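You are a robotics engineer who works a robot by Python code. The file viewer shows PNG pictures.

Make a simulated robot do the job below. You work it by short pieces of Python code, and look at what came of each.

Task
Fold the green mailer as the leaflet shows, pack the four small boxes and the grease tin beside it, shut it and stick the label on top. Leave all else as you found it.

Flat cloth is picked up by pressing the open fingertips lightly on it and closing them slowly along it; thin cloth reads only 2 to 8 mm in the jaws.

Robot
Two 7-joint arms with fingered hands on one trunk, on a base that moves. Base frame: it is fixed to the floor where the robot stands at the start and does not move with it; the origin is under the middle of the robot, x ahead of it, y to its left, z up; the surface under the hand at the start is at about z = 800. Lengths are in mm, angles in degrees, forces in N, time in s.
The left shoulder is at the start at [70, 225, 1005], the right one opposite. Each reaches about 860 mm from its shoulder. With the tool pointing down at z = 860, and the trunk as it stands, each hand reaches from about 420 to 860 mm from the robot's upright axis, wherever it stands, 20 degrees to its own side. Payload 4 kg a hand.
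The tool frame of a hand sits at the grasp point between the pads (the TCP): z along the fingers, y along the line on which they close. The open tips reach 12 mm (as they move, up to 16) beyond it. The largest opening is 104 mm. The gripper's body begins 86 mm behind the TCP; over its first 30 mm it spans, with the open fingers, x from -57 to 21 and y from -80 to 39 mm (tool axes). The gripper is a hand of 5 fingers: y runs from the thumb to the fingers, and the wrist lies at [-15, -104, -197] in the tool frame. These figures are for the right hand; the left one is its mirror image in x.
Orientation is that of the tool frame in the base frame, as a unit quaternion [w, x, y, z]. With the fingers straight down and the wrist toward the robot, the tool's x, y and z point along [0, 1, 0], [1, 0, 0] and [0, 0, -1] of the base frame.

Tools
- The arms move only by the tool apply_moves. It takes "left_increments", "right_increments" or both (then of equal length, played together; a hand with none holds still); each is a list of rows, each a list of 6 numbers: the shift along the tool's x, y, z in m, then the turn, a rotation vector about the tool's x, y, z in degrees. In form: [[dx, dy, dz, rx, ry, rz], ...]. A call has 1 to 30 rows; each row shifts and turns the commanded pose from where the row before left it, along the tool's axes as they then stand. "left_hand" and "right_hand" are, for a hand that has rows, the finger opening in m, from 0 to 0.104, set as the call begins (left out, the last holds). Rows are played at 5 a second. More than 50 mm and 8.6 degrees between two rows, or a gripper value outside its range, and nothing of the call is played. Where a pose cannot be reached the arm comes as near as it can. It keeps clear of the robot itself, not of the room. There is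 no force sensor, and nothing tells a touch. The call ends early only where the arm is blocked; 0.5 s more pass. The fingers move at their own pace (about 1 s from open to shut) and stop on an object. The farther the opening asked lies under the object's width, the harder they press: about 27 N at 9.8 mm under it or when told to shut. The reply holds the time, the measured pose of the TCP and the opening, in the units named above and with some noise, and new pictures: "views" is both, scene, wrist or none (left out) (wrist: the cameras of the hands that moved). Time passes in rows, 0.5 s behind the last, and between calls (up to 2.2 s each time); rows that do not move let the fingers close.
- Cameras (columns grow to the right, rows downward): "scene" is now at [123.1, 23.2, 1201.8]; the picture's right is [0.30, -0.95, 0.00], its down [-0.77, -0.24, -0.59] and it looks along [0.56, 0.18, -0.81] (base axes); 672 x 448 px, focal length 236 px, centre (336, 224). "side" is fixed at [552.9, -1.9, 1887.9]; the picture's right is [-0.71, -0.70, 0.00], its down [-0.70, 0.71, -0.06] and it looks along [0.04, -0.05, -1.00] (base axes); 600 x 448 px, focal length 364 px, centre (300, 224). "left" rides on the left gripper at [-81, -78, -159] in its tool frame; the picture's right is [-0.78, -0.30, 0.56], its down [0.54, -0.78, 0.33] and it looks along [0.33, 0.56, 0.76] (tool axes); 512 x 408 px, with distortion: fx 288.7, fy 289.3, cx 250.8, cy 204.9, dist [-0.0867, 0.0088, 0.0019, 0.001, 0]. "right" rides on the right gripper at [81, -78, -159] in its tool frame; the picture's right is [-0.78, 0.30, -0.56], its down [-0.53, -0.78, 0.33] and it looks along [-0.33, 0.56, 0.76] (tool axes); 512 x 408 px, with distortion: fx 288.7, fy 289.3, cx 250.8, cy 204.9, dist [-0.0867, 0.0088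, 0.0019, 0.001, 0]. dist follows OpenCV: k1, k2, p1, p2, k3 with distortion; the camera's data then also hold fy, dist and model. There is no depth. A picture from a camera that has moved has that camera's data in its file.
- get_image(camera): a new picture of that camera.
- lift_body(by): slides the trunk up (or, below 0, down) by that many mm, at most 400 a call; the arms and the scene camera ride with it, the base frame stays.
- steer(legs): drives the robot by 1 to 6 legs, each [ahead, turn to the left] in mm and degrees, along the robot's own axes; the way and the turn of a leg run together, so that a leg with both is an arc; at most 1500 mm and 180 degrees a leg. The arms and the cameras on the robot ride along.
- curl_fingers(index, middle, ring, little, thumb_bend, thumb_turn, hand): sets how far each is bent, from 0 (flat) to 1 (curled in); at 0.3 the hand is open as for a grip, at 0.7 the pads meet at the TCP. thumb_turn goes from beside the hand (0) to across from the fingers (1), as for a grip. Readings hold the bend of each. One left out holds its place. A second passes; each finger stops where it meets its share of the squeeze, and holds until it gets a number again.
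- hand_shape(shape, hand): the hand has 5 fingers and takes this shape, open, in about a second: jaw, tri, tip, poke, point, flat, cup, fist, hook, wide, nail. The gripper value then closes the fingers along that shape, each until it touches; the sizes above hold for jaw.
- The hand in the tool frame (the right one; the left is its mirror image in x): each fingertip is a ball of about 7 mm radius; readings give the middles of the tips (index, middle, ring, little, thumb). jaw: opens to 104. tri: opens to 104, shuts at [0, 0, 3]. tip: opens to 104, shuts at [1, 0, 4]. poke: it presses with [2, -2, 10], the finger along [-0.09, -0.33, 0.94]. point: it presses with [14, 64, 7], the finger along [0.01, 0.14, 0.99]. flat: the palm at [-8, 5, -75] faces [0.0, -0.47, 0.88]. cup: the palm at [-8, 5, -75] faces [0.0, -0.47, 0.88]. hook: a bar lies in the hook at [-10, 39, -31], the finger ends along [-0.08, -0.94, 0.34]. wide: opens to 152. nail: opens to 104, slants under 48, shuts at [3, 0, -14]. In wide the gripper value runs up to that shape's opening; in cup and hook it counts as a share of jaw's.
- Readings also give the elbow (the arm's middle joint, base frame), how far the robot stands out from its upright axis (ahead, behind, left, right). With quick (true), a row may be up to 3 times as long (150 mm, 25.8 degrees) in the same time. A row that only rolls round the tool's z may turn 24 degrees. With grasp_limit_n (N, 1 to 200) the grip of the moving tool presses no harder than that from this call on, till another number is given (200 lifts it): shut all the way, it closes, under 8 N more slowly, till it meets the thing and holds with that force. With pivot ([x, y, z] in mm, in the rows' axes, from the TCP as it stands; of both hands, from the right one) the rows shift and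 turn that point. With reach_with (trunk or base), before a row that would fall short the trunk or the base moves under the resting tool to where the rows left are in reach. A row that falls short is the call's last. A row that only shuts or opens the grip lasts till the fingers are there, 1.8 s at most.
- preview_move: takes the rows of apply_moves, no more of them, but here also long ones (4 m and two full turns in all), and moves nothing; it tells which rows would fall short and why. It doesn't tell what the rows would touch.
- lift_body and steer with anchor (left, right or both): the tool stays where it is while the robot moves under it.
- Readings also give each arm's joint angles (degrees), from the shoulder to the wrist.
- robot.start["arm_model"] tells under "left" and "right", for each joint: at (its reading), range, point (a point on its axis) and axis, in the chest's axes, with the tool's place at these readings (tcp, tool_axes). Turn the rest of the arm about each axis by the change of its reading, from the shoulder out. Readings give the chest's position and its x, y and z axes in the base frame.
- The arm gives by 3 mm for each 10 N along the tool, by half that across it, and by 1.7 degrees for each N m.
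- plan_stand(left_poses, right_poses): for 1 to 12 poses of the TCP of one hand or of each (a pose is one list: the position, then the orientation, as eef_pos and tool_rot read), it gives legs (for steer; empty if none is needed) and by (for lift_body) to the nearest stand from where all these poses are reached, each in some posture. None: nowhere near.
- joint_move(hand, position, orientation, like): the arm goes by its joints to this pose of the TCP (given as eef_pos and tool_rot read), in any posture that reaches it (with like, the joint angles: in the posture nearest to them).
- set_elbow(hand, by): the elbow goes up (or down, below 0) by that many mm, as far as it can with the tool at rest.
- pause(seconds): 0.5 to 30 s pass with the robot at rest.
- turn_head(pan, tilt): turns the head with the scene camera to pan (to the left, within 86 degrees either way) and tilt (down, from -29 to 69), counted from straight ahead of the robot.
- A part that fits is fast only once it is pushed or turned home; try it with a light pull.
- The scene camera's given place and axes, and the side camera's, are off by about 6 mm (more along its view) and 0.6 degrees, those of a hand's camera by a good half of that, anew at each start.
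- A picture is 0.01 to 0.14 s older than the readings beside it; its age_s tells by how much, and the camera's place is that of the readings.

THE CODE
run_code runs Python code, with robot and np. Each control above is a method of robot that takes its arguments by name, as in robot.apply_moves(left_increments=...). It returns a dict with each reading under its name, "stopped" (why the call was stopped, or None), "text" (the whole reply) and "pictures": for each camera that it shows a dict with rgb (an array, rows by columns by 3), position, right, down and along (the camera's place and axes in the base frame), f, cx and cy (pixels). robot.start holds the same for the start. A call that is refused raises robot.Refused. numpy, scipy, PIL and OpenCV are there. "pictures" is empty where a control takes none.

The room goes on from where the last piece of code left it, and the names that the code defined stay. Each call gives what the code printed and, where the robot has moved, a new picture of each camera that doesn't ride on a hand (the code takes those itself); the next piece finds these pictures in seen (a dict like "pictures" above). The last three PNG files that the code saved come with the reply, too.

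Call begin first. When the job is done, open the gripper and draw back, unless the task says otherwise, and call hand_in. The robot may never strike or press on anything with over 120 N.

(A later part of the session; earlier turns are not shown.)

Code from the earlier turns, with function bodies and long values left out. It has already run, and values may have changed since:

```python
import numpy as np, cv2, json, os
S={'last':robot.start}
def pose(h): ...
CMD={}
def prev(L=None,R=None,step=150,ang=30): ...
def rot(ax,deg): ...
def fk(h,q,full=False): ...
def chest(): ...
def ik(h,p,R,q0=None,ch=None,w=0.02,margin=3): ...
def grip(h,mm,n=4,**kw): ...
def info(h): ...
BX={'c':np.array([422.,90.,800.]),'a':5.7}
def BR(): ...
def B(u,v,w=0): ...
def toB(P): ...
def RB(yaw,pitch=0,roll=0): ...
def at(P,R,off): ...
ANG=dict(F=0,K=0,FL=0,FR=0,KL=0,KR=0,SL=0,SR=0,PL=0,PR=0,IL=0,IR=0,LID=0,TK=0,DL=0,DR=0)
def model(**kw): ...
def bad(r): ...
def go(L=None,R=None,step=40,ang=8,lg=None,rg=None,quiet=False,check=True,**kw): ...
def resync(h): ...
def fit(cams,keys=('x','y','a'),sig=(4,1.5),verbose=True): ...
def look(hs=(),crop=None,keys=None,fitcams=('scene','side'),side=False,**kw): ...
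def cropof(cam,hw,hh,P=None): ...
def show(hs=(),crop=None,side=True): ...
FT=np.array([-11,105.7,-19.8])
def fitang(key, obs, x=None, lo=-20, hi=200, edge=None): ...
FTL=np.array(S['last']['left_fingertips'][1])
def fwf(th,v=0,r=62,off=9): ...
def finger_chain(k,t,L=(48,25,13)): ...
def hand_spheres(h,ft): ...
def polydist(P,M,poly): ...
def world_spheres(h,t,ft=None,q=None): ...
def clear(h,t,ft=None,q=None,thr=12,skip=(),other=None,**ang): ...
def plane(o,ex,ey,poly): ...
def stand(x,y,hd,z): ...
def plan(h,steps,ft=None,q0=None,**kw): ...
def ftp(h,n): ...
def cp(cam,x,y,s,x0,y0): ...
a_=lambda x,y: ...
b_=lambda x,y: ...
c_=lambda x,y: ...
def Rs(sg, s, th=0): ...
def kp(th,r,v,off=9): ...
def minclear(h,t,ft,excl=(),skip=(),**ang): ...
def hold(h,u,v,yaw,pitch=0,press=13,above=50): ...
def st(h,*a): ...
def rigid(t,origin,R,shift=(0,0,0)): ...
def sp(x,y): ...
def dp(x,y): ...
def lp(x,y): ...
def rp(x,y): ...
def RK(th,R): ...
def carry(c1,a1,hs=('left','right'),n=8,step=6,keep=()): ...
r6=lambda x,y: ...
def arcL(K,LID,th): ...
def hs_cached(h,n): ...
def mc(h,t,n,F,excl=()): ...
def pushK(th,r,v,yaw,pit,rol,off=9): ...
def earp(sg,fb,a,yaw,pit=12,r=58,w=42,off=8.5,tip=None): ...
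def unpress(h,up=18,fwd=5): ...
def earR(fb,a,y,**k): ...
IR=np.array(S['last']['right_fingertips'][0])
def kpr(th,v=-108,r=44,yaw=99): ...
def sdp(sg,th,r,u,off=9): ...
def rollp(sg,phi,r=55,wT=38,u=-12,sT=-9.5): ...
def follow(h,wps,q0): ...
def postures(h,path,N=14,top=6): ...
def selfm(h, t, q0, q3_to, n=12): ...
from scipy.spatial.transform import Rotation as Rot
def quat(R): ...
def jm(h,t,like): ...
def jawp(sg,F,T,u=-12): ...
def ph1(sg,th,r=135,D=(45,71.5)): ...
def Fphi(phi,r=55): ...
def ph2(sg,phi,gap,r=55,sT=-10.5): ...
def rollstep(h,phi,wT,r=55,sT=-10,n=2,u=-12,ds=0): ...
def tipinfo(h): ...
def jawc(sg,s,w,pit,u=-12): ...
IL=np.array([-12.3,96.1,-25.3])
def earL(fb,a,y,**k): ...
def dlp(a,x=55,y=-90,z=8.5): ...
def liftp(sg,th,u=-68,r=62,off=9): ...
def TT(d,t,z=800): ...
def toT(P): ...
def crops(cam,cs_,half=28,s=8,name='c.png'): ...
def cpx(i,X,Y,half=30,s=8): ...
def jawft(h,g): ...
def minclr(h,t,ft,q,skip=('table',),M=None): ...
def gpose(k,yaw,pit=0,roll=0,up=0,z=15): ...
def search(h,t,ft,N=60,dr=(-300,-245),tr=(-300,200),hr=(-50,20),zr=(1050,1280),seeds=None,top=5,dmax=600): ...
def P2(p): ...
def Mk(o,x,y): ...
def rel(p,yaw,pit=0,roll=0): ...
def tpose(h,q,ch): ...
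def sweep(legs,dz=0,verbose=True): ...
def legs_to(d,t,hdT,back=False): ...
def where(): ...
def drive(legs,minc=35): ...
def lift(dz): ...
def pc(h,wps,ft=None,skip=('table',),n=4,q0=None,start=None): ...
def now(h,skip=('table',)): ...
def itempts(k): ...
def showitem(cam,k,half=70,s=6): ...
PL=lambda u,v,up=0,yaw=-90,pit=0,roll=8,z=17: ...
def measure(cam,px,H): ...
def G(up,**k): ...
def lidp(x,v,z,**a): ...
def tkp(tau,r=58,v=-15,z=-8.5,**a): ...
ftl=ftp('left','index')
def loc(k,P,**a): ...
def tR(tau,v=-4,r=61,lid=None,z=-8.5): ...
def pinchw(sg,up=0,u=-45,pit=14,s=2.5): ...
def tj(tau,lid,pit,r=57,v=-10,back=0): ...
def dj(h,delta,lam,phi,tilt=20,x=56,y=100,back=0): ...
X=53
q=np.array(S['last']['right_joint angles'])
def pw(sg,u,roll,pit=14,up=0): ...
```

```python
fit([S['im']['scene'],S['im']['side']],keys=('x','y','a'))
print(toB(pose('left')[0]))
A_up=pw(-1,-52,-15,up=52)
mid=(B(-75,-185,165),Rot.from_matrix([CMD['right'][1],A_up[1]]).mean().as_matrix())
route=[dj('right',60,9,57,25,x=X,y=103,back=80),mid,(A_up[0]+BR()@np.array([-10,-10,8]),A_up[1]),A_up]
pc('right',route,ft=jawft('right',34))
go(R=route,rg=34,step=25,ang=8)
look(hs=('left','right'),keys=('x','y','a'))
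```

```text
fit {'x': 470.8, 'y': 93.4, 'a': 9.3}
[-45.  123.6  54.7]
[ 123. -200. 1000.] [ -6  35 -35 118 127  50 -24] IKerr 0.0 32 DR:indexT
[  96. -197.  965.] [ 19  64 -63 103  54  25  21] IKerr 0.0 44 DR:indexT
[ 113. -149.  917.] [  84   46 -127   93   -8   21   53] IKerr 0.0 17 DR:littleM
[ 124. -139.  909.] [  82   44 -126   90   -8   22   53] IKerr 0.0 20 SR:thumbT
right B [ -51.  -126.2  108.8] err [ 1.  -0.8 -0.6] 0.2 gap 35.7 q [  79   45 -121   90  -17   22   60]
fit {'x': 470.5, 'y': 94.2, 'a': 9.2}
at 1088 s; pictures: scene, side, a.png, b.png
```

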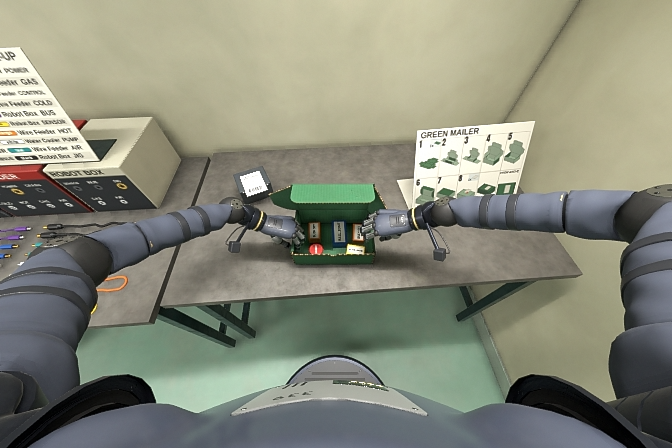

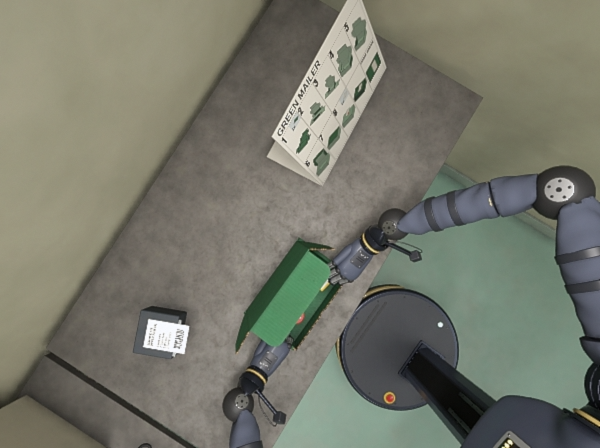

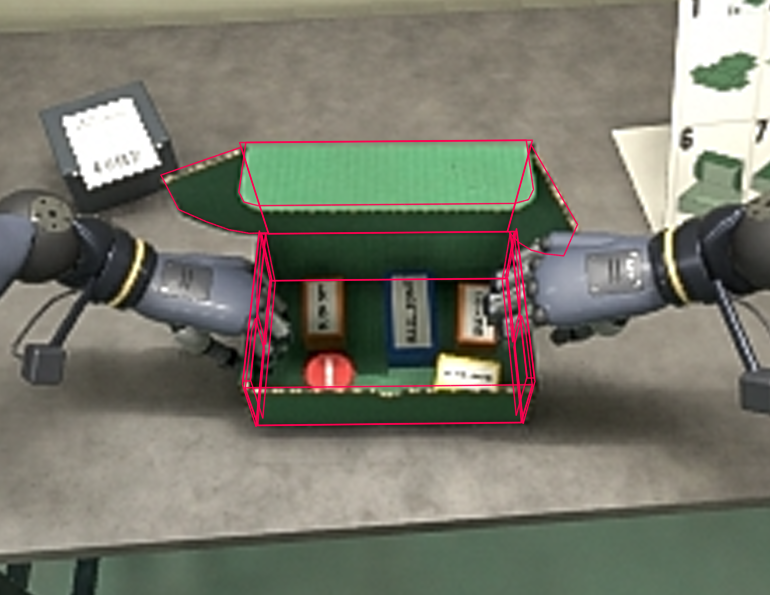

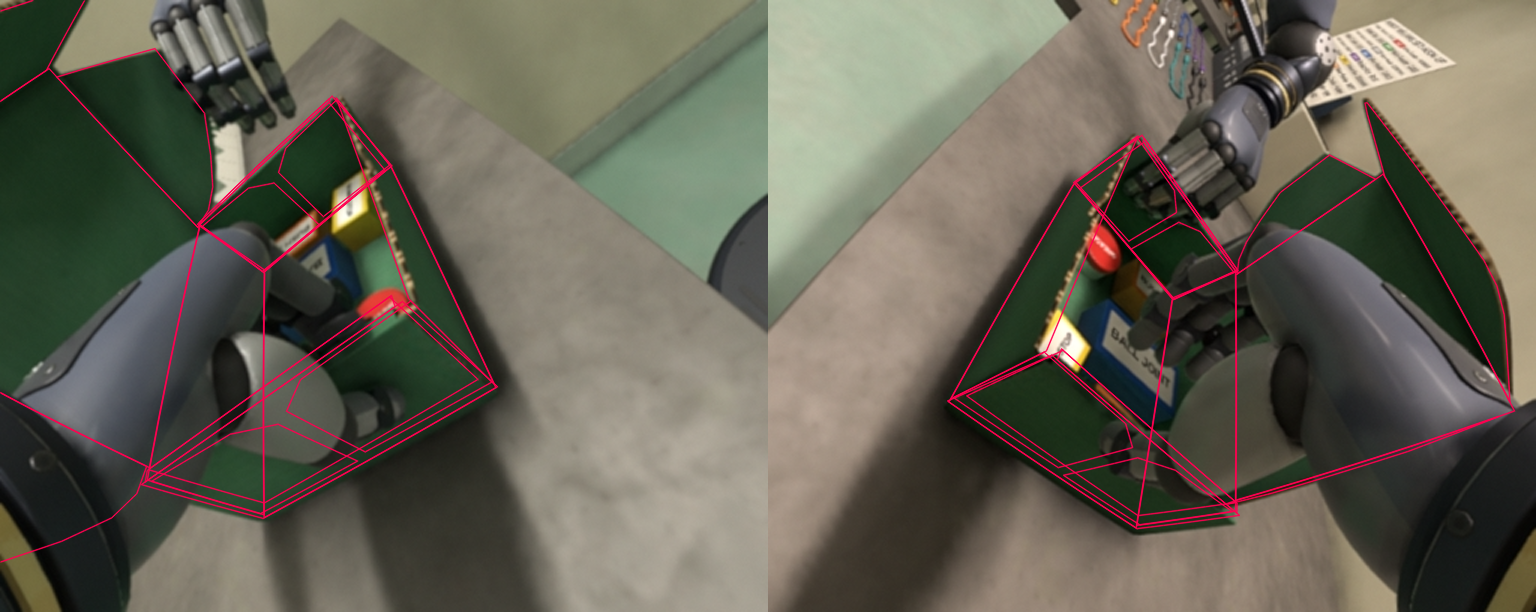

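```python
go(R=[pw(-1,-52,-15,up=25),pw(-1,-52,-15)],step=12,quiet=True)
grip('right',1,n=6); info('right')
go(R=[pw(-1,-52,-15,up=-5)],step=2.5)
# release left
pL,RL=CMD['left']
go(L=[(pL+np.array([0,0,3.]),RL)],step=3,quiet=True)
grip('left',34,n=4)
go(L=[(pL+np.array([0,0,30.]),RL),(pL+np.array([0,0,62.]),RL)],step=14)
look(hs=('left','right'),keys=('x','y','a'))
fit([S['im']['scene'],S['im']['side'],S['im']['right']],keys=('LID','DL'))
```

```text
jaw 5.1 [0.69, 0.69, 0.68, 0.68, 0.67, 1.0] [[8.4, 9.3, 3.9], [-11.6, 8.6, 3.3], [-27.1, 10.3, 0.3], [-42.2, 12.2, -12.3], [0.9, -11.2, 1.8]]
right B [ -51.8 -127.5   55.7] err [ 0.2 -2.1  3.3] 0.5 gap 5.7 q [  69   42 -116   82  -16   24   54]
left B [-46.5 120.2 117. ] err [-0.2 -1.3  2.6] 0.7 gap 34.3 q [ 61  44 -89  81 -53  46  97]
fit {'x': 469.5, 'y': 94.9, 'a': 9.4}
fit {'LID': 10.9, 'DL': 10.1}
at 1098 s; pictures: scene, side, a.png, b.png
```

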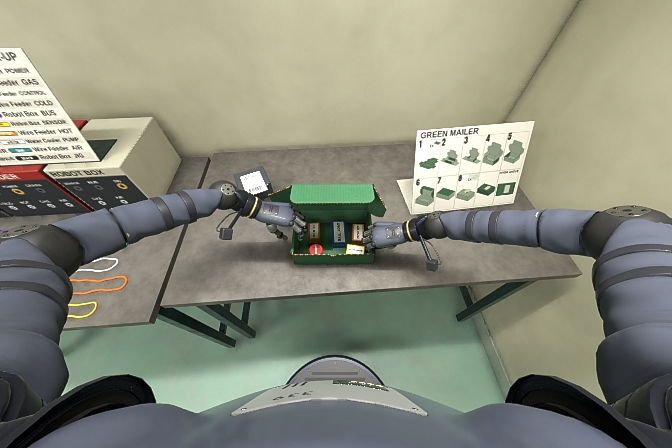

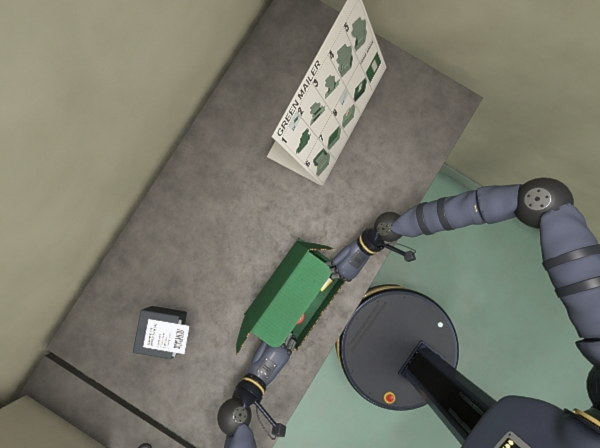

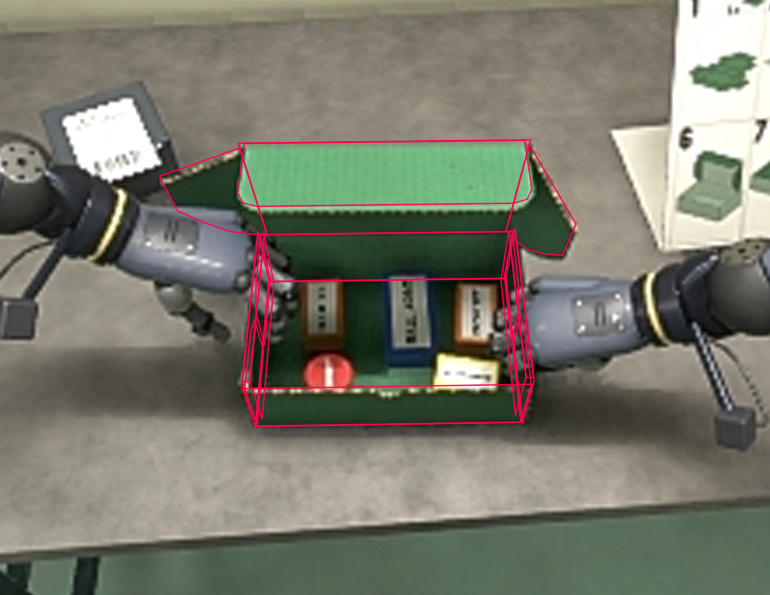

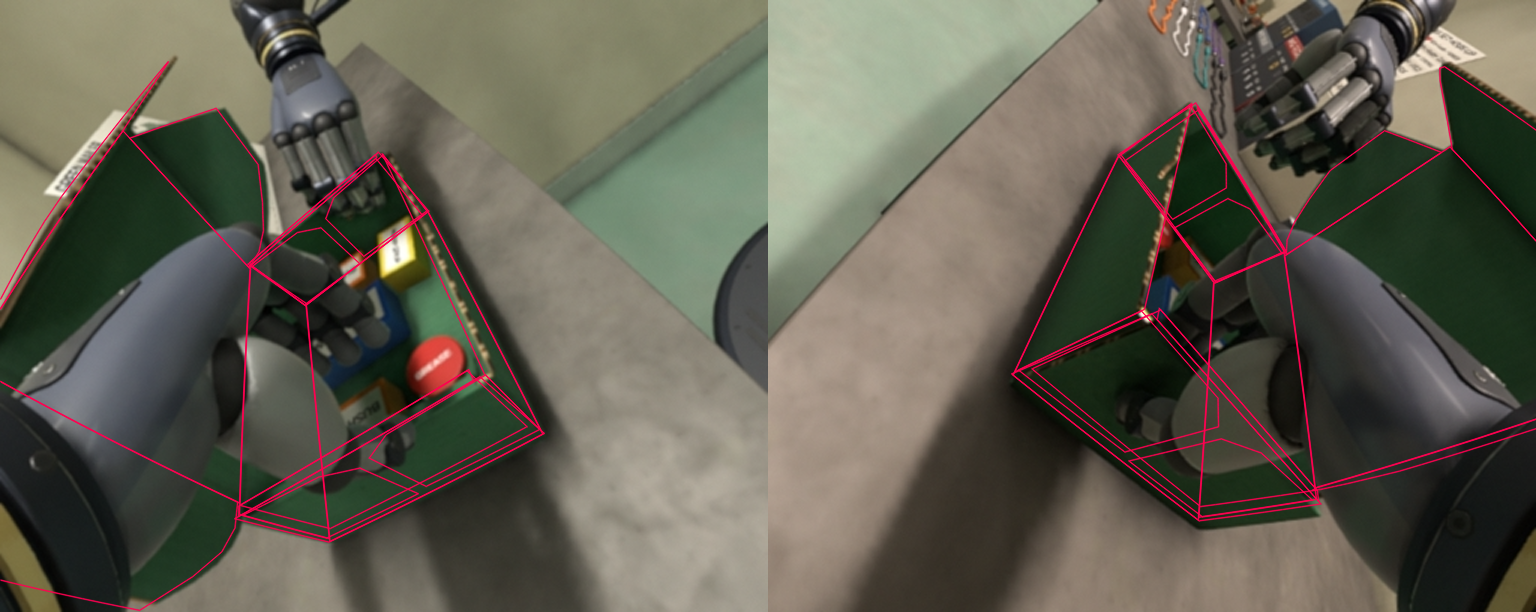

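```python
resync('left')
lam=11
preL=dj('left',10,lam,20,25,x=X,y=103,back=50)
w1=pw(1,-60,-15,up=68)
w3=dj('left',60,9,57,25,x=X,y=103,back=80)
mid=(B(-75,185,165),Rot.from_matrix([w1[1],w3[1]]).mean().as_matrix())
w4=dj('left',35,10,38,25,x=X,y=103,back=65)
routeL=[w1,mid,w3,w4,preL]
foldL=[dj('left',d,lm,phi,25,x=X,y=103) for d,phi,lm in ((10,20,11),(20,28,11),(30,35,10),(40,42,10),(50,49,9),(60,55,8),(68,60,8),(78,67,7),(88,73,7),(100,79,7))]
pc('left',routeL+foldL[::3],ft=jawft('left',40))
t=prev(L=routeL,step=30,ang=8)
t=prev(L=routeL+foldL[::3],step=60,ang=14)
q=np.array(S['last']['left_joint angles'])
print(clear('left',foldL[-1],jawft('left',3),None,thr=20,other='right',DL=100,LID=7) if False else '')
```

```text
[132. 113. 925.] [ 58  53 -89  97 -61  30  94] IKerr 0.0 25 SL:thumbT
[121. 174. 965.] [ -9  51 -23 105  -9  16  72] IKerr 0.0 44 PL:thumbT
[ 148.  173. 1000.] [-21 -10   2 119 -10 -17  77] IKerr 0.0 69 DL:indexT
[188. 194. 999.] [-12  24  -6 110  12 -14  83] IKerr 0.0 38 DL:indexT
[ 230.  197. 1000.] [ 11  52 -35  95  25   4  93] IKerr 0.0 25 DL:indexT
[246. 153. 983.] [ 15  43 -37  91  22   1  90] IKerr 0.0 15 DL:indexT
[222. 143. 978.] [ -6  10  -7 103  -1 -15  83] IKerr 0.0 -7 DL:indexM
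[208. 122. 978.] [-10 -20   2 105 -31 -15  88] IKerr 0.0 -2 DL:indexM
[205.  92. 978.] [ -7 -20 -13  97 -87 -42 147] IKerr 0.0 16 DL:indexT
every row is in reach
left fingertips at the last pose, as now bent (base frame): [[487.0, 319.0, 1008.0], [488.0, 326.0, 993.0], [485.0, 336.0, 980.0], [481.0, 353.0, 971.0], [446.0, 299.0, 994.0]]
every row is in reach
left fingertips at the last pose, as now bent (base frame): [[471.0, 228.0, 983.0], [466.0, 229.0, 967.0], [458.0, 230.0, 953.0], [442.0, 234.0, 942.0], [467.0, 180.0, 977.0]]
at 1098 s; pictures: scene, side
```

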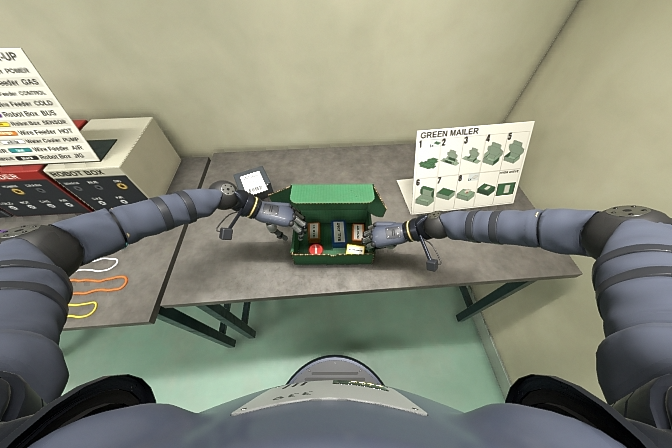

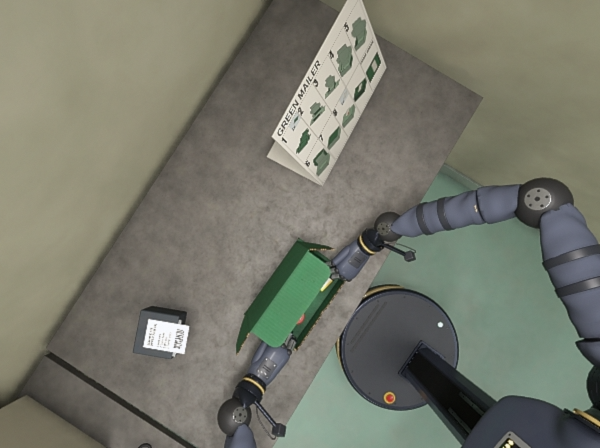

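```python
go(L=routeL[:4],lg=40,step=30,ang=8)
print(S['last']['left_joint angles'], S['last']['left_elbow'])
for like in ([5,40,-30,105,130,25,-27],):
    print(ik('left',CMD['left'][0],CMD['left'][1],np.array(like,float)))
```

```text
left B [ -9.1 210.2 198.1] err [ 0.3 -0.1 -0.8] 0.2 gap 39.5 q [-11  30 -10 110  -9 -14 107]
[-11.0, 29.5, -10.3, 110.1, -8.7, -13.6, 107.3] [-97.7, 394.0, 1037.9]
(array([ -4.4,  45.1, -27.1, 110.3, 133.4,  22.8, -21.5]), 0.0015807031660713831, 0.0003807037399712599)
at 1104 s; pictures: scene, side
```

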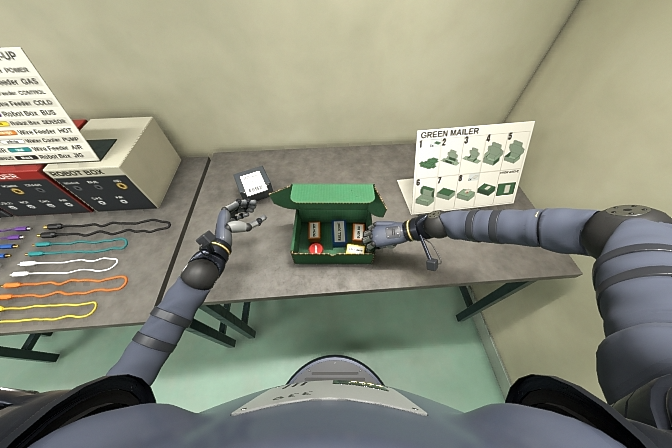

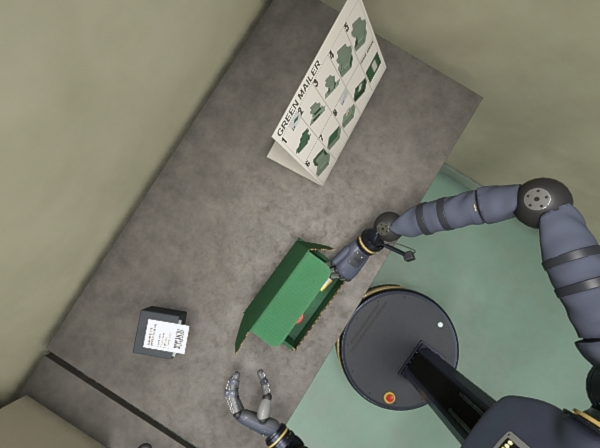

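```python
def jsweep(h,q0,q1,n=10):
    cp,cR=chest(); worst=(1e9,'')
    M=model()
    for s in np.linspace(0,1,n+1):
        q=q0+(q1-q0)*s
        o=fk(h,q); p=cp+cR@o[0]; R=cR@o[1]
        c=minclr(h,(p,R),np.array(S['last'][h+'_fingertips']),q,skip=(),M=M)
        print(round(s,1),toB(p).round(),c)
q0=np.array(S['last']['left_joint angles'])
tsw=(CMD['left'][0]+BR()@np.array([-15,25,20]),CMD['left'][1])
q1=ik('left',tsw[0],tsw[1],np.array([-4,45,-27,110,133,23,-21.]))[0]
print(q1); print(toB(pose('left')[0]))
jsweep('left',q0,q1)
```

```text
[ -9.   50.8 -22.9 114.7 134.6  22.7 -18.6]
[ -9.1 210.2 198.1]
0.0 [ -9. 212. 198.] (37.542321146388524, 'DL:indexT')
0.1 [-18. 193. 206.] (32.475503514465316, 'DL:indexT')
0.2 [-27. 180. 217.] (37.82852681870647, 'DL:middleT')
0.3 [-33. 172. 230.] (41.355242552696204, 'DL:ringM')
0.4 [-37. 171. 243.] (45.92591214163128, 'DL:ringM')
0.5 [-38. 174. 253.] (51.73681476945237, 'DL:ringT')
0.6 [-36. 182. 259.] (54.94058035133754, 'DL:ringT')
0.7 [-32. 194. 259.] (57.09651626292154, 'DL:ringT')
0.8 [-28. 208. 253.] (60.37138590256852, 'DL:ringT')
0.9 [-24. 222. 239.] (63.763495004645705, 'DL:middleT')
1.0 [-24. 235. 219.] (67.87025755305197, 'DL:indexT')
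at 1104 s; pictures: none, as the robot has not moved
```

```python
jm('left',tsw,q1.tolist())
print(S['last']['left_joint angles'])
go(L=[preL],step=25,ang=8)
look(hs=('left','right'),keys=('x','y','a'))
fit([S['im']['scene'],S['im']['side'],S['im']['left']],keys=('LID','DL'))
```

```text
None
left B [-23.2 236.3 218.4] err [ 1.3  0.9 -0.5] 0.4 gap 39.5 q [ -8  52 -24 114 132  23 -14]
[-8.3, 52.3, -24.4, 114.3, 132.0, 23.1, -14.5]
left B [ 30.4 214.2 199.3] err [-1.4 -1.6 -0.7] 0.2 gap 39.5 q [  7  47 -27  95 128  -6 -15]
fit {'x': 471.1, 'y': 95.3, 'a': 8.8}
fit {'LID': 11.6, 'DL': 14.9}
at 1109 s; pictures: scene, side, a.png, b.png
```

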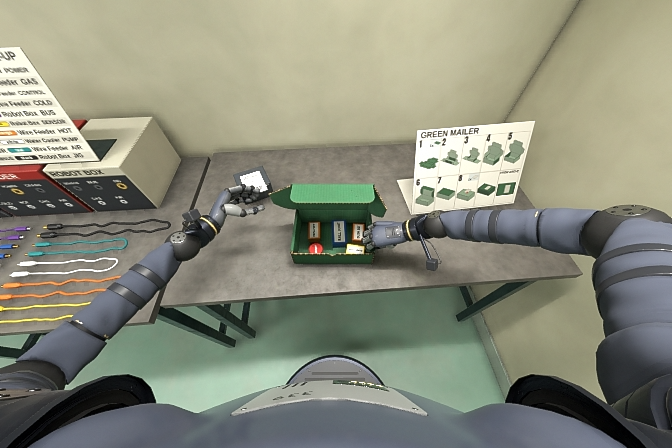

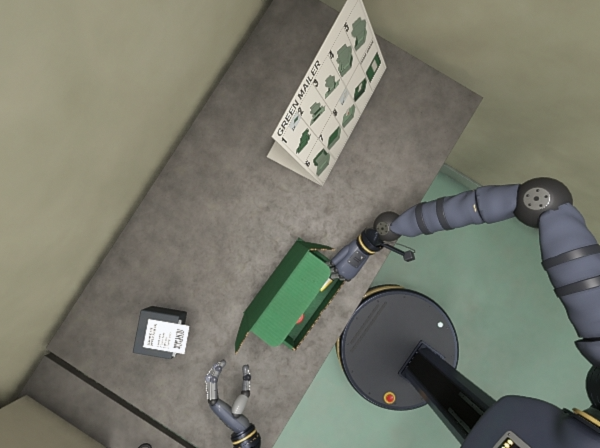

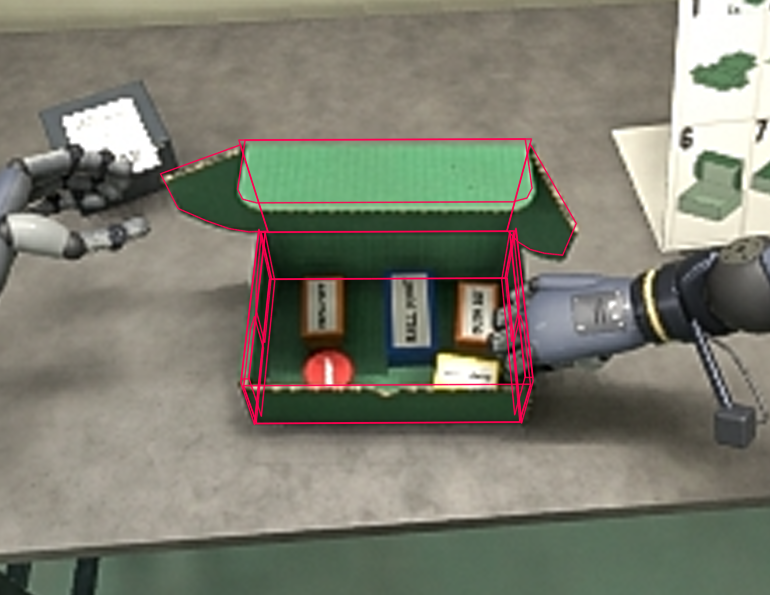

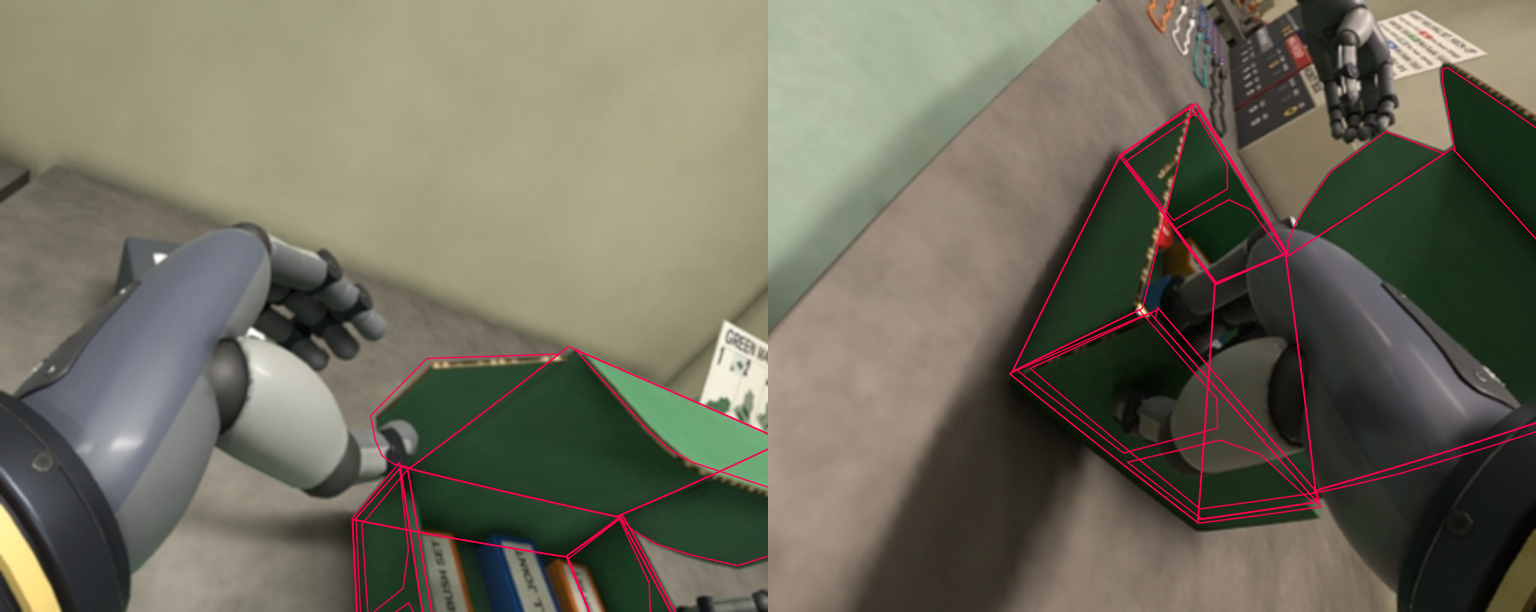

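```python
BX['c']=np.array([470.3,95.0,800.]); BX['a']=9.0
go(L=[dj('left',12,11.3,21,25,x=X,y=103,back=22),dj('left',12,11.3,21,25,x=X,y=103)],step=14,quiet=True)
grip('left',2,n=6,grasp_limit_n=7); info('left')
foldL=[dj('left',d,lm,phi,25,x=X,y=103) for d,phi,lm in ((20,28,11),(30,35,10),(40,42,10),(50,49,9),(60,55,8),(68,60,8),(78,67,7),(88,73,7),(100,79,7))]
go(L=foldL,step=6,ang=3)
info('left')
look(hs=('left','right'),DL=95,LID=7)
fit([S['im']['scene'],S['im']['left'],S['im']['right']],keys=('x','y','a','LID','DL'))
```

```text
jaw 0.3 [0.71, 0.71, 0.71, 0.72, 0.67, 1.0] [[-6.1, 2.8, 3.2], [10.7, 3.6, 4.3], [26.8, 3.6, 0.7], [42.7, 1.1, -12.4], [-0.8, -11.1, 3.1]]
left B [ 14.6 108.8 177.1] err [ 0.8 -0.6 -1.2] 0.3 gap 0.1 q [  8   8 -43  97 117  74 -23]
jaw 0.1 [0.71, 0.71, 0.72, 0.72, 0.68, 1.0] [[-5.0, 4.2, 4.0], [11.2, 3.1, 4.9], [26.3, 0.2, 0.2], [42.7, 1.1, -12.4], [-0.8, -11.1, 3.1]]
fit {'x': 474.8, 'y': 89.8, 'a': 7.5, 'LID': 6.6, 'DL': 99.3}
at 1119 s; pictures: scene, side, a.png, b.png
```

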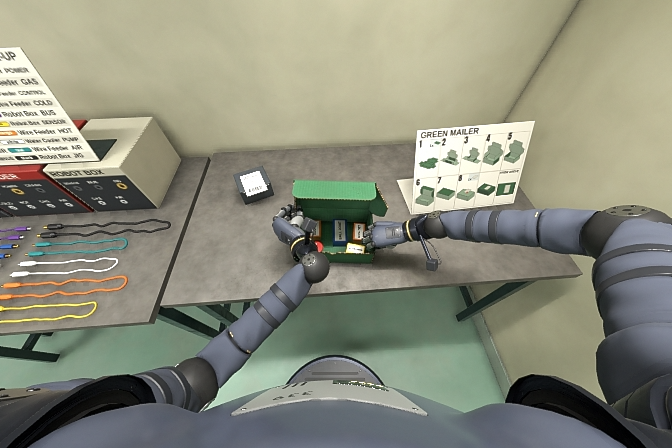

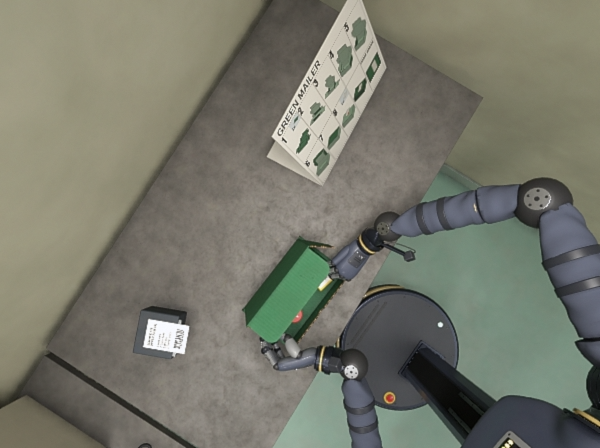

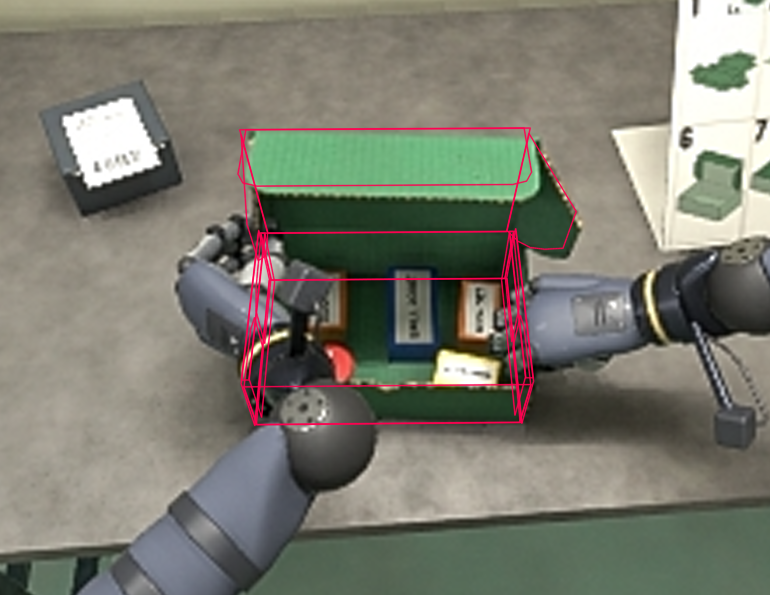

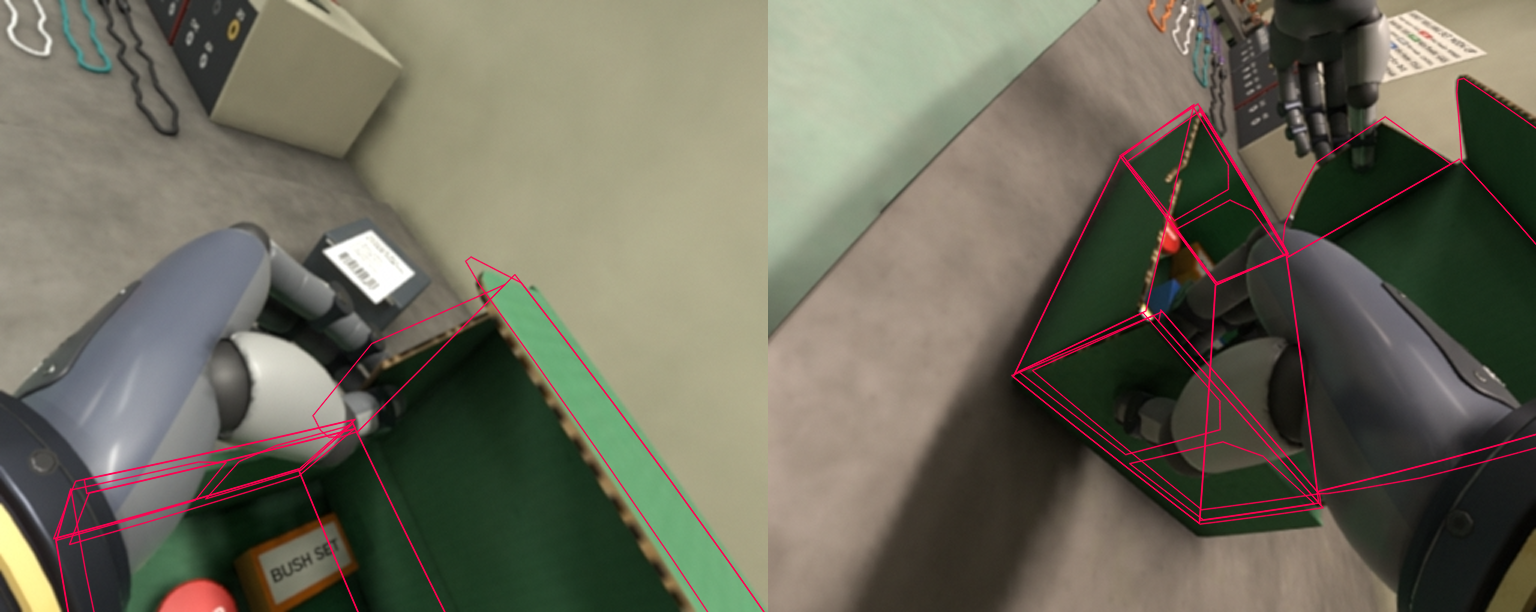

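```python
BX['c']=np.array([471.0,94.0,800.]); BX['a']=8.7
go(L=[dj('left',d,lm,phi,25,x=X,y=103) for d,phi,lm in ((86,72,7),(74,65,8),(63,57,9))],step=7,ang=4,quiet=True)
grip('left',40,n=4,grasp_limit_n=200)
go(L=[dj('left',61,9,57,25,x=X,y=103,back=55)],step=15)
look(hs=('left','right'),DL=62,LID=11,TK=73,keys=('x','y','a','LID'))
fit([S['im']['scene'],S['im']['side'],S['im']['left'],S['im']['right']],keys=('LID','DL','DR','TK'))
```

```text
left B [-29.6 173.8 192.5] err [-1.   1.2  0. ] 0.1 gap 39.9 q [ -1  35 -40 115 127  53 -21]
fit {'x': 474.8, 'y': 94.6, 'a': 7.5, 'LID': 12.4}
fit {'LID': 11.6, 'DL': 65.3, 'DR': 62.4, 'TK': 70.7}
at 1125 s; pictures: scene, side, a.png, b.png
```

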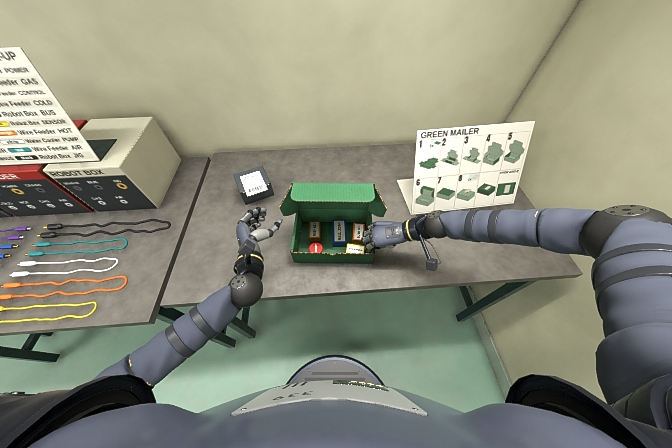

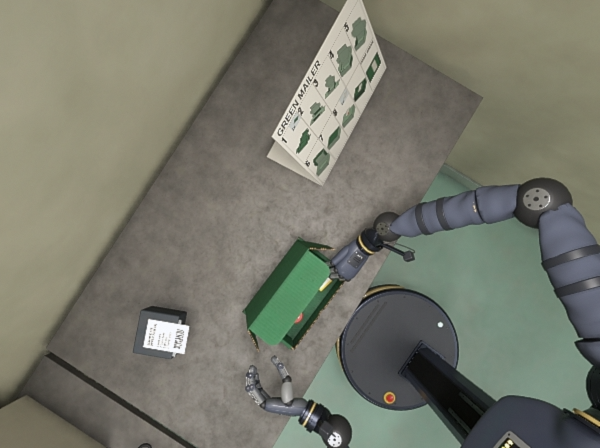

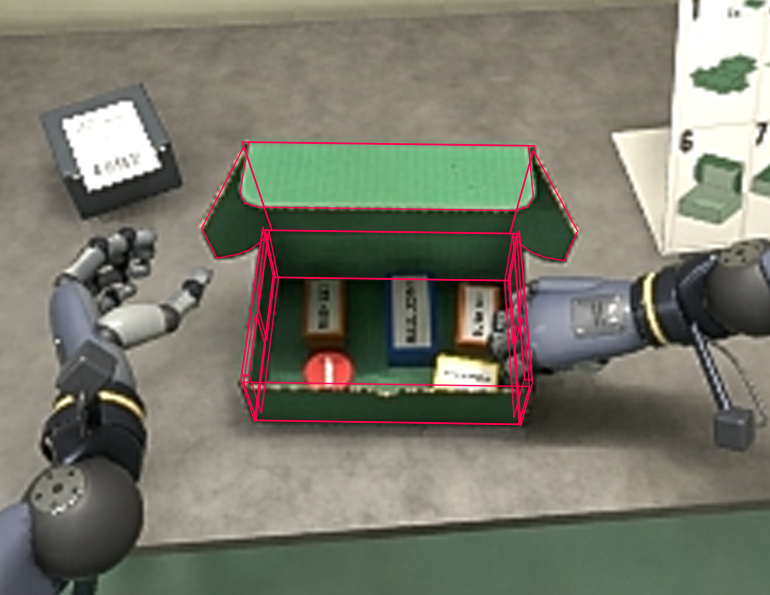

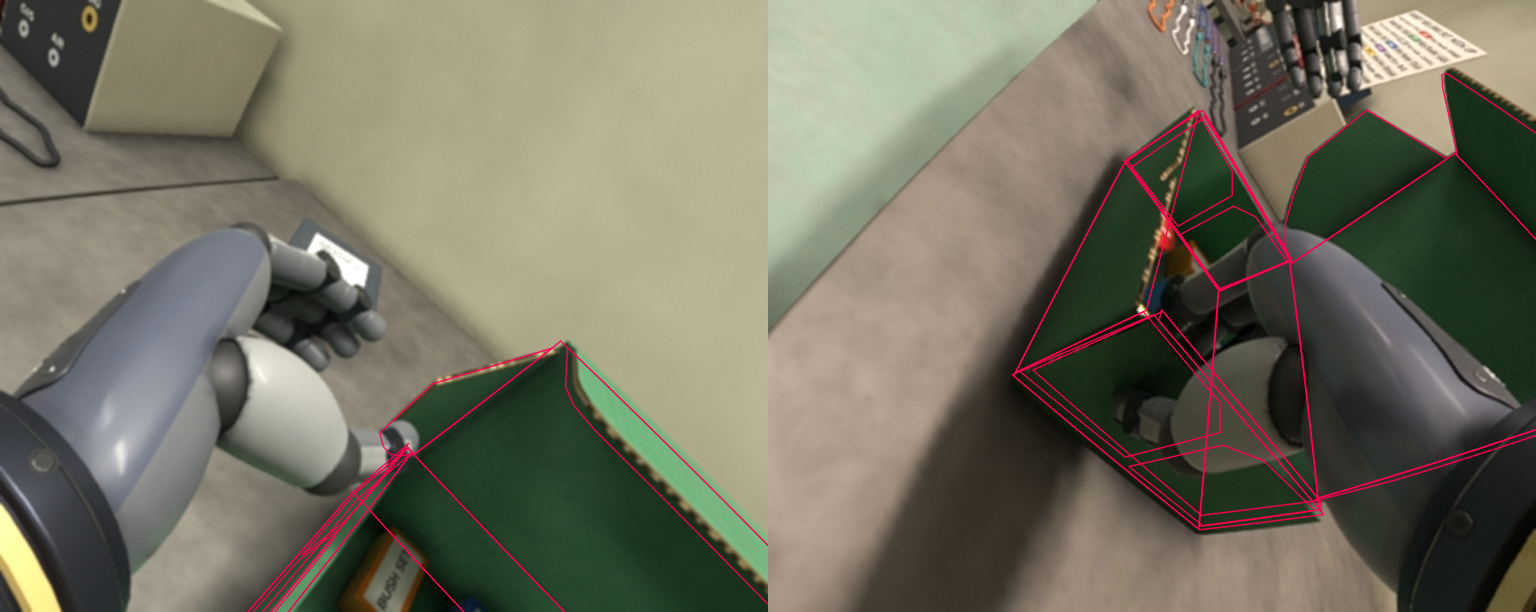

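```python
def cc(h,lam,delta=97,y=118,xt=52,sf=-22,dfin=97,out=0,lift=0):
    sg=1 if h=='left' else -1
    F=model(LID=lam)['LID'][0]; ex=F[:3,0]; ev=F[:3,1]*sg; en=F[:3,2]; o=F[:3,3]+ev*118+ex*y
    def th(d):
        d=np.radians(d); return np.array([xt*np.cos(d)+8*np.sin(d), xt*np.sin(d)-8*np.cos(d)])
    T=th(dfin); I=np.array([sf,-8.]); dy=(I-T); L=np.linalg.norm(dy); dy/=L
    dz=np.array([dy[1],-dy[0]])
    m=(T+I)/2+(th(delta)-T)+np.array([out,-lift])
    Y=ev*dy[0]+en*dy[1]; Z=ev*dz[0]+en*dz[1]
    R=np.c_[np.cross(Y,Z),Y,Z]
    return (o+ev*m[0]+en*m[1]-Z*3.5,R),L
(t,L)=cc('right',12); print(L, toB(t[0]), (BR().T@t[1]).round(2))
GAP=L-16.5; print(GAP)
for h,q in (('right',np.array([13,46,-28,88,139,-16,-29.])),('left',np.array(S['last']['left_joint angles']))):
    print(h)
    for lam_,d,out,lf in ((12,55,25,0),(12,55,0,0),(12,75,0,2),(12,97,0,2),(22,97,0,0),(32,97,0,0),(42,97,0,0),(52,97,0,0),(58,97,0,0),(52,97,50,0)):
        t,_=cc(h,lam_,d,out=out,lift=lf)
        q,e1,e2=ik(h,t[0],t[1],q)
        dd=max(d,63)
        print(lam_,d,toB(t[0]).round(),q.round(),round(e1,1),clear(h,t,jawft(h,GAP),q,thr=16,other=None,DR=dd,DL=dd,LID=lam_))
```

```text
65.0225873200091 [  36.  -111.1  192.7] [[-0.2  0.9 -0.3]
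 [-0.   0.4  0.9]
 [ 1.   0.2 -0.1]]
48.522587320009094
right
12 55 [  50. -171.  196.] [ 48.  20. -35.  20. 139. -85. -39.] 0.1 
12 55 [  50. -146.  196.] [ 45.  20. -35.  27. 139. -80. -37.] 0.0 LID:indexT+16 DR:thumbT+7,indexT+16
12 75 [  42. -131.  194.] [ 41.  21. -35.  34. 139. -76. -35.] 0.0 LID:indexT+4,middleT+4,ringT+8 DR:thumbT+0,indexT+4,middleT+5
12 97 [  38. -111.  193.] [ 39.  21. -35.  38. 139. -73. -34.] 0.0 LID:indexT-1,middleT+0,ringT+3 DR:thumbT+0,littleT+10,middleM+11
22 97 [  18. -111.  183.] [ 36.  21. -32.  42. 139. -74. -45.] 0.0 LID:indexT-3,middleT-2,ringT+1 DR:thumbT+0,littleT+8,middleM+10
32 97 [   1. -111.  170.] [ 33.  20. -30.  42. 139. -77. -56.] 0.0 LID:indexT-3,middleT-2,ringT+1 DR:thumbT+0,littleT+8,middleM+10
42 97 [ -13. -111.  154.] [ 32.  19. -29.  39. 139. -81. -68.] 0.0 LID:indexT-3,middleT-2,ringT+1 DR:thumbT+0,littleT+8,middleM+10
52 97 [ -24. -111.  137.] [ 33.  17. -28.  34. 138. -87. -81.] 0.0 LID:indexT-3,middleT-2,ringT+1 DR:thumbT+0,littleT+8,middleM+10
58 97 [ -29. -111.  125.] [ 35.  16. -28.  28. 138. -91. -90.] 0.0 FR:thumbT+10,thumbM+16 SR:thumbT+6,thumbM+11 PR:thumbT+6,thumbM+11 IR:thumbT+6,thumbM+16 LID:indexT-3,middleT-2,ringT+1 DR:thumbT+0,littleT+8,middleM+10
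52 97 [ -24. -161.  137.] [ 37.  20. -28.  25. 139. -95. -83.] 0.0 
left
12 55 [ 50. 171. 196.] [ 54.  18. -45.   8. 147. -91. -43.] 3.3 
12 55 [ 50. 146. 196.] [ 54.  16. -45.   7. 147. -90. -43.] 0.8 LID:indexT+16 DL:thumbT+7,indexT+16
12 75 [ 42. 131. 194.] [ 47.  20. -44.  24. 148. -82. -39.] 0.0 LID:indexT+4,middleT+4,ringT+8 DL:thumbT+0,indexT+4,middleT+5
12 97 [ 38. 111. 193.] [ 45.  21. -44.  31. 148. -77. -38.] 0.0 LID:indexT-1,middleT+0,ringT+3 DL:thumbT+0,littleT+10,middleM+11
22 97 [ 18. 111. 183.] [ 41.  22. -42.  35. 148. -78. -48.] 0.0 LID:indexT-3,middleT-2,ringT+1 DL:thumbT+0,littleT+8,middleM+10
32 97 [  1. 111. 170.] [ 38.  22. -40.  35. 148. -80. -60.] 0.0 LID:indexT-3,middleT-2,ringT+1 DL:thumbT+0,littleT+8,middleM+10
42 97 [-13. 111. 154.] [ 37.  21. -39.  32. 148. -85. -72.] 0.0 LID:indexT-3,middleT-2,ringT+1 DL:thumbT+0,littleT+8,middleM+10
52 97 [-24. 111. 137.] [ 39.  18. -38.  25. 147. -91. -85.] 0.0 LID:indexT-3,middleT-2,ringT+1 DL:thumbT+0,littleT+8,middleM+10
58 97 [-29. 111. 125.] [ 42.  15. -39.  15. 146. -98. -94.] 0.0 FL:thumbT+10,thumbM+16 SL:thumbT+6,thumbM+11 PL:thumbT+6,thumbM+11 IL:thumbT+6,thumbM+16 LID:indexT-3,middleT-2,ringT+1 DL:thumbT+0,littleT+8,middleM+10
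52 97 [-24. 161. 137.] [  45.   17.  -39.    7.  146. -103.  -88.] 1.5
at 1125 s; pictures: none, as the robot has not moved
```

```python
print('FT',FT,'FTL',FTL,'IR',IR,'IL',IL)
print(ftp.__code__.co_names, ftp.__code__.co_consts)
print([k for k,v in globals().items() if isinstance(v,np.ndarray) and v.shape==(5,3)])
def lflat(lam,hh=68,v=10,yaw=-60,pitch=8,press=0):
    # left flat hand on the lid's outside
    al=90-(lam+ANG['K']-90)
    R=rot(BR()[:,1],al)@RB(yaw,pitch)
    P=lidp(hh,v,-8+press,LID=lam)
    return at(P,R,FTL)
def ridx(lam,tau,r=38,v=-25,yaw=45,pitch=25,off=0):
    return at(tkp(tau,r=r,v=v,z=-8.5-off,LID=lam),RB(yaw,pitch),IR)
cp0,cR0=chest()
S['ch']=(cp0+BR()@np.array([60,0,0.])+np.array([0,0,-120]),cR0)
for h,q in (('right',np.array([13,46,-28,88,139,-16,-29.])),('left',np.array(S['last']['left_joint angles']))):
    for lam_,d,out,lf in ((12,55,25,0),(12,97,0,2),(32,97,0,0),(52,97,0,0),(52,97,50,0)):
        t,_=cc(h,lam_,d,out=out,lift=lf)
        q,e1,e2=ik(h,t[0],t[1],q)
        print(h,lam_,d,toB(t[0]).round(),q.round(),round(e1,1))
    if h=='left':
        for lam_ in (45,60,75,89):
            t=lflat(lam_); q,e1,e2=ik(h,t[0],t[1],q)
            print('  flat',lam_,toB(t[0]).round(),q.round(),round(e1,1),clear(h,t,ftl,q,thr=16,other=None,DR=89,DL=89,LID=lam_,TK=90))
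    else:
        for lam_,tau in ((45,71),(52,90),(58,106),(70,108)):
            t=ridx(lam_,tau); q,e1,e2=ik(h,t[0],t[1],q)
            print('  idx',lam_,toB(t[0]).round(),q.round(),round(e1,1))
S['ch']=None
```

```text
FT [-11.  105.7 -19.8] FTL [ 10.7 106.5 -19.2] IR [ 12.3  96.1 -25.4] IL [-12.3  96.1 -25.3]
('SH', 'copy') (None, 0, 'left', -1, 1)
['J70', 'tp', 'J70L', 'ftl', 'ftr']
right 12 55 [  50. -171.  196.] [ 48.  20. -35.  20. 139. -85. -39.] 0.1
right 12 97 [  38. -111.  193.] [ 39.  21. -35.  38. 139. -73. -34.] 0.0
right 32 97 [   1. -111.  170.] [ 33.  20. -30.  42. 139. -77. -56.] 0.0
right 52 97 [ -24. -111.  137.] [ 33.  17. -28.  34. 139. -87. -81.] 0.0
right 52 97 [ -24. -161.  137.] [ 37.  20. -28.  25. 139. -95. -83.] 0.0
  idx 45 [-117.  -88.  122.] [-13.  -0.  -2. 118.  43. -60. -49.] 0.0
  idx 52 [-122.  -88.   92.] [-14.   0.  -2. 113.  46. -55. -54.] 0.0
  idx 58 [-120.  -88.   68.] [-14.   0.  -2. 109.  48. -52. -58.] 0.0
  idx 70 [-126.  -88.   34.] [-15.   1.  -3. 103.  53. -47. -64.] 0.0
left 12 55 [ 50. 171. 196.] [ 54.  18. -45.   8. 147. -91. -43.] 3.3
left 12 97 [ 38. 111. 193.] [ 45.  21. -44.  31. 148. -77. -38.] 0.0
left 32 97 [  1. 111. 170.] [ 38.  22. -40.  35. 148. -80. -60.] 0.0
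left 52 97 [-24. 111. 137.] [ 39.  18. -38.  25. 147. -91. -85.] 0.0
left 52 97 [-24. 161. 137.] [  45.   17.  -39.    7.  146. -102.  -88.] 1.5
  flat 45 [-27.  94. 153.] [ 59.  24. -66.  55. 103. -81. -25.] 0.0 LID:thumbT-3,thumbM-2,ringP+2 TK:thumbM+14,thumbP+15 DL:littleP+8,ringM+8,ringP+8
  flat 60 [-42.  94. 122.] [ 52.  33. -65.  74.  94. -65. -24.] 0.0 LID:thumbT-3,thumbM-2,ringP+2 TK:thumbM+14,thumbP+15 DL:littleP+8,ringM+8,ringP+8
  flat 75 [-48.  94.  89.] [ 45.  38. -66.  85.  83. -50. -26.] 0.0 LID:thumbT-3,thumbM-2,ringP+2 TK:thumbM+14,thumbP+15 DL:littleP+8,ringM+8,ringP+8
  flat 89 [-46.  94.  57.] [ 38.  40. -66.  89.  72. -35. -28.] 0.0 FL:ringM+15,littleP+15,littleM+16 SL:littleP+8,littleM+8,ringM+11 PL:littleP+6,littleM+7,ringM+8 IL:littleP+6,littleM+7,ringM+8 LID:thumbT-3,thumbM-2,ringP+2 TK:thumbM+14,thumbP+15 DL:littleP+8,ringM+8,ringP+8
at 1125 s; pictures: none, as the robot has not moved
```

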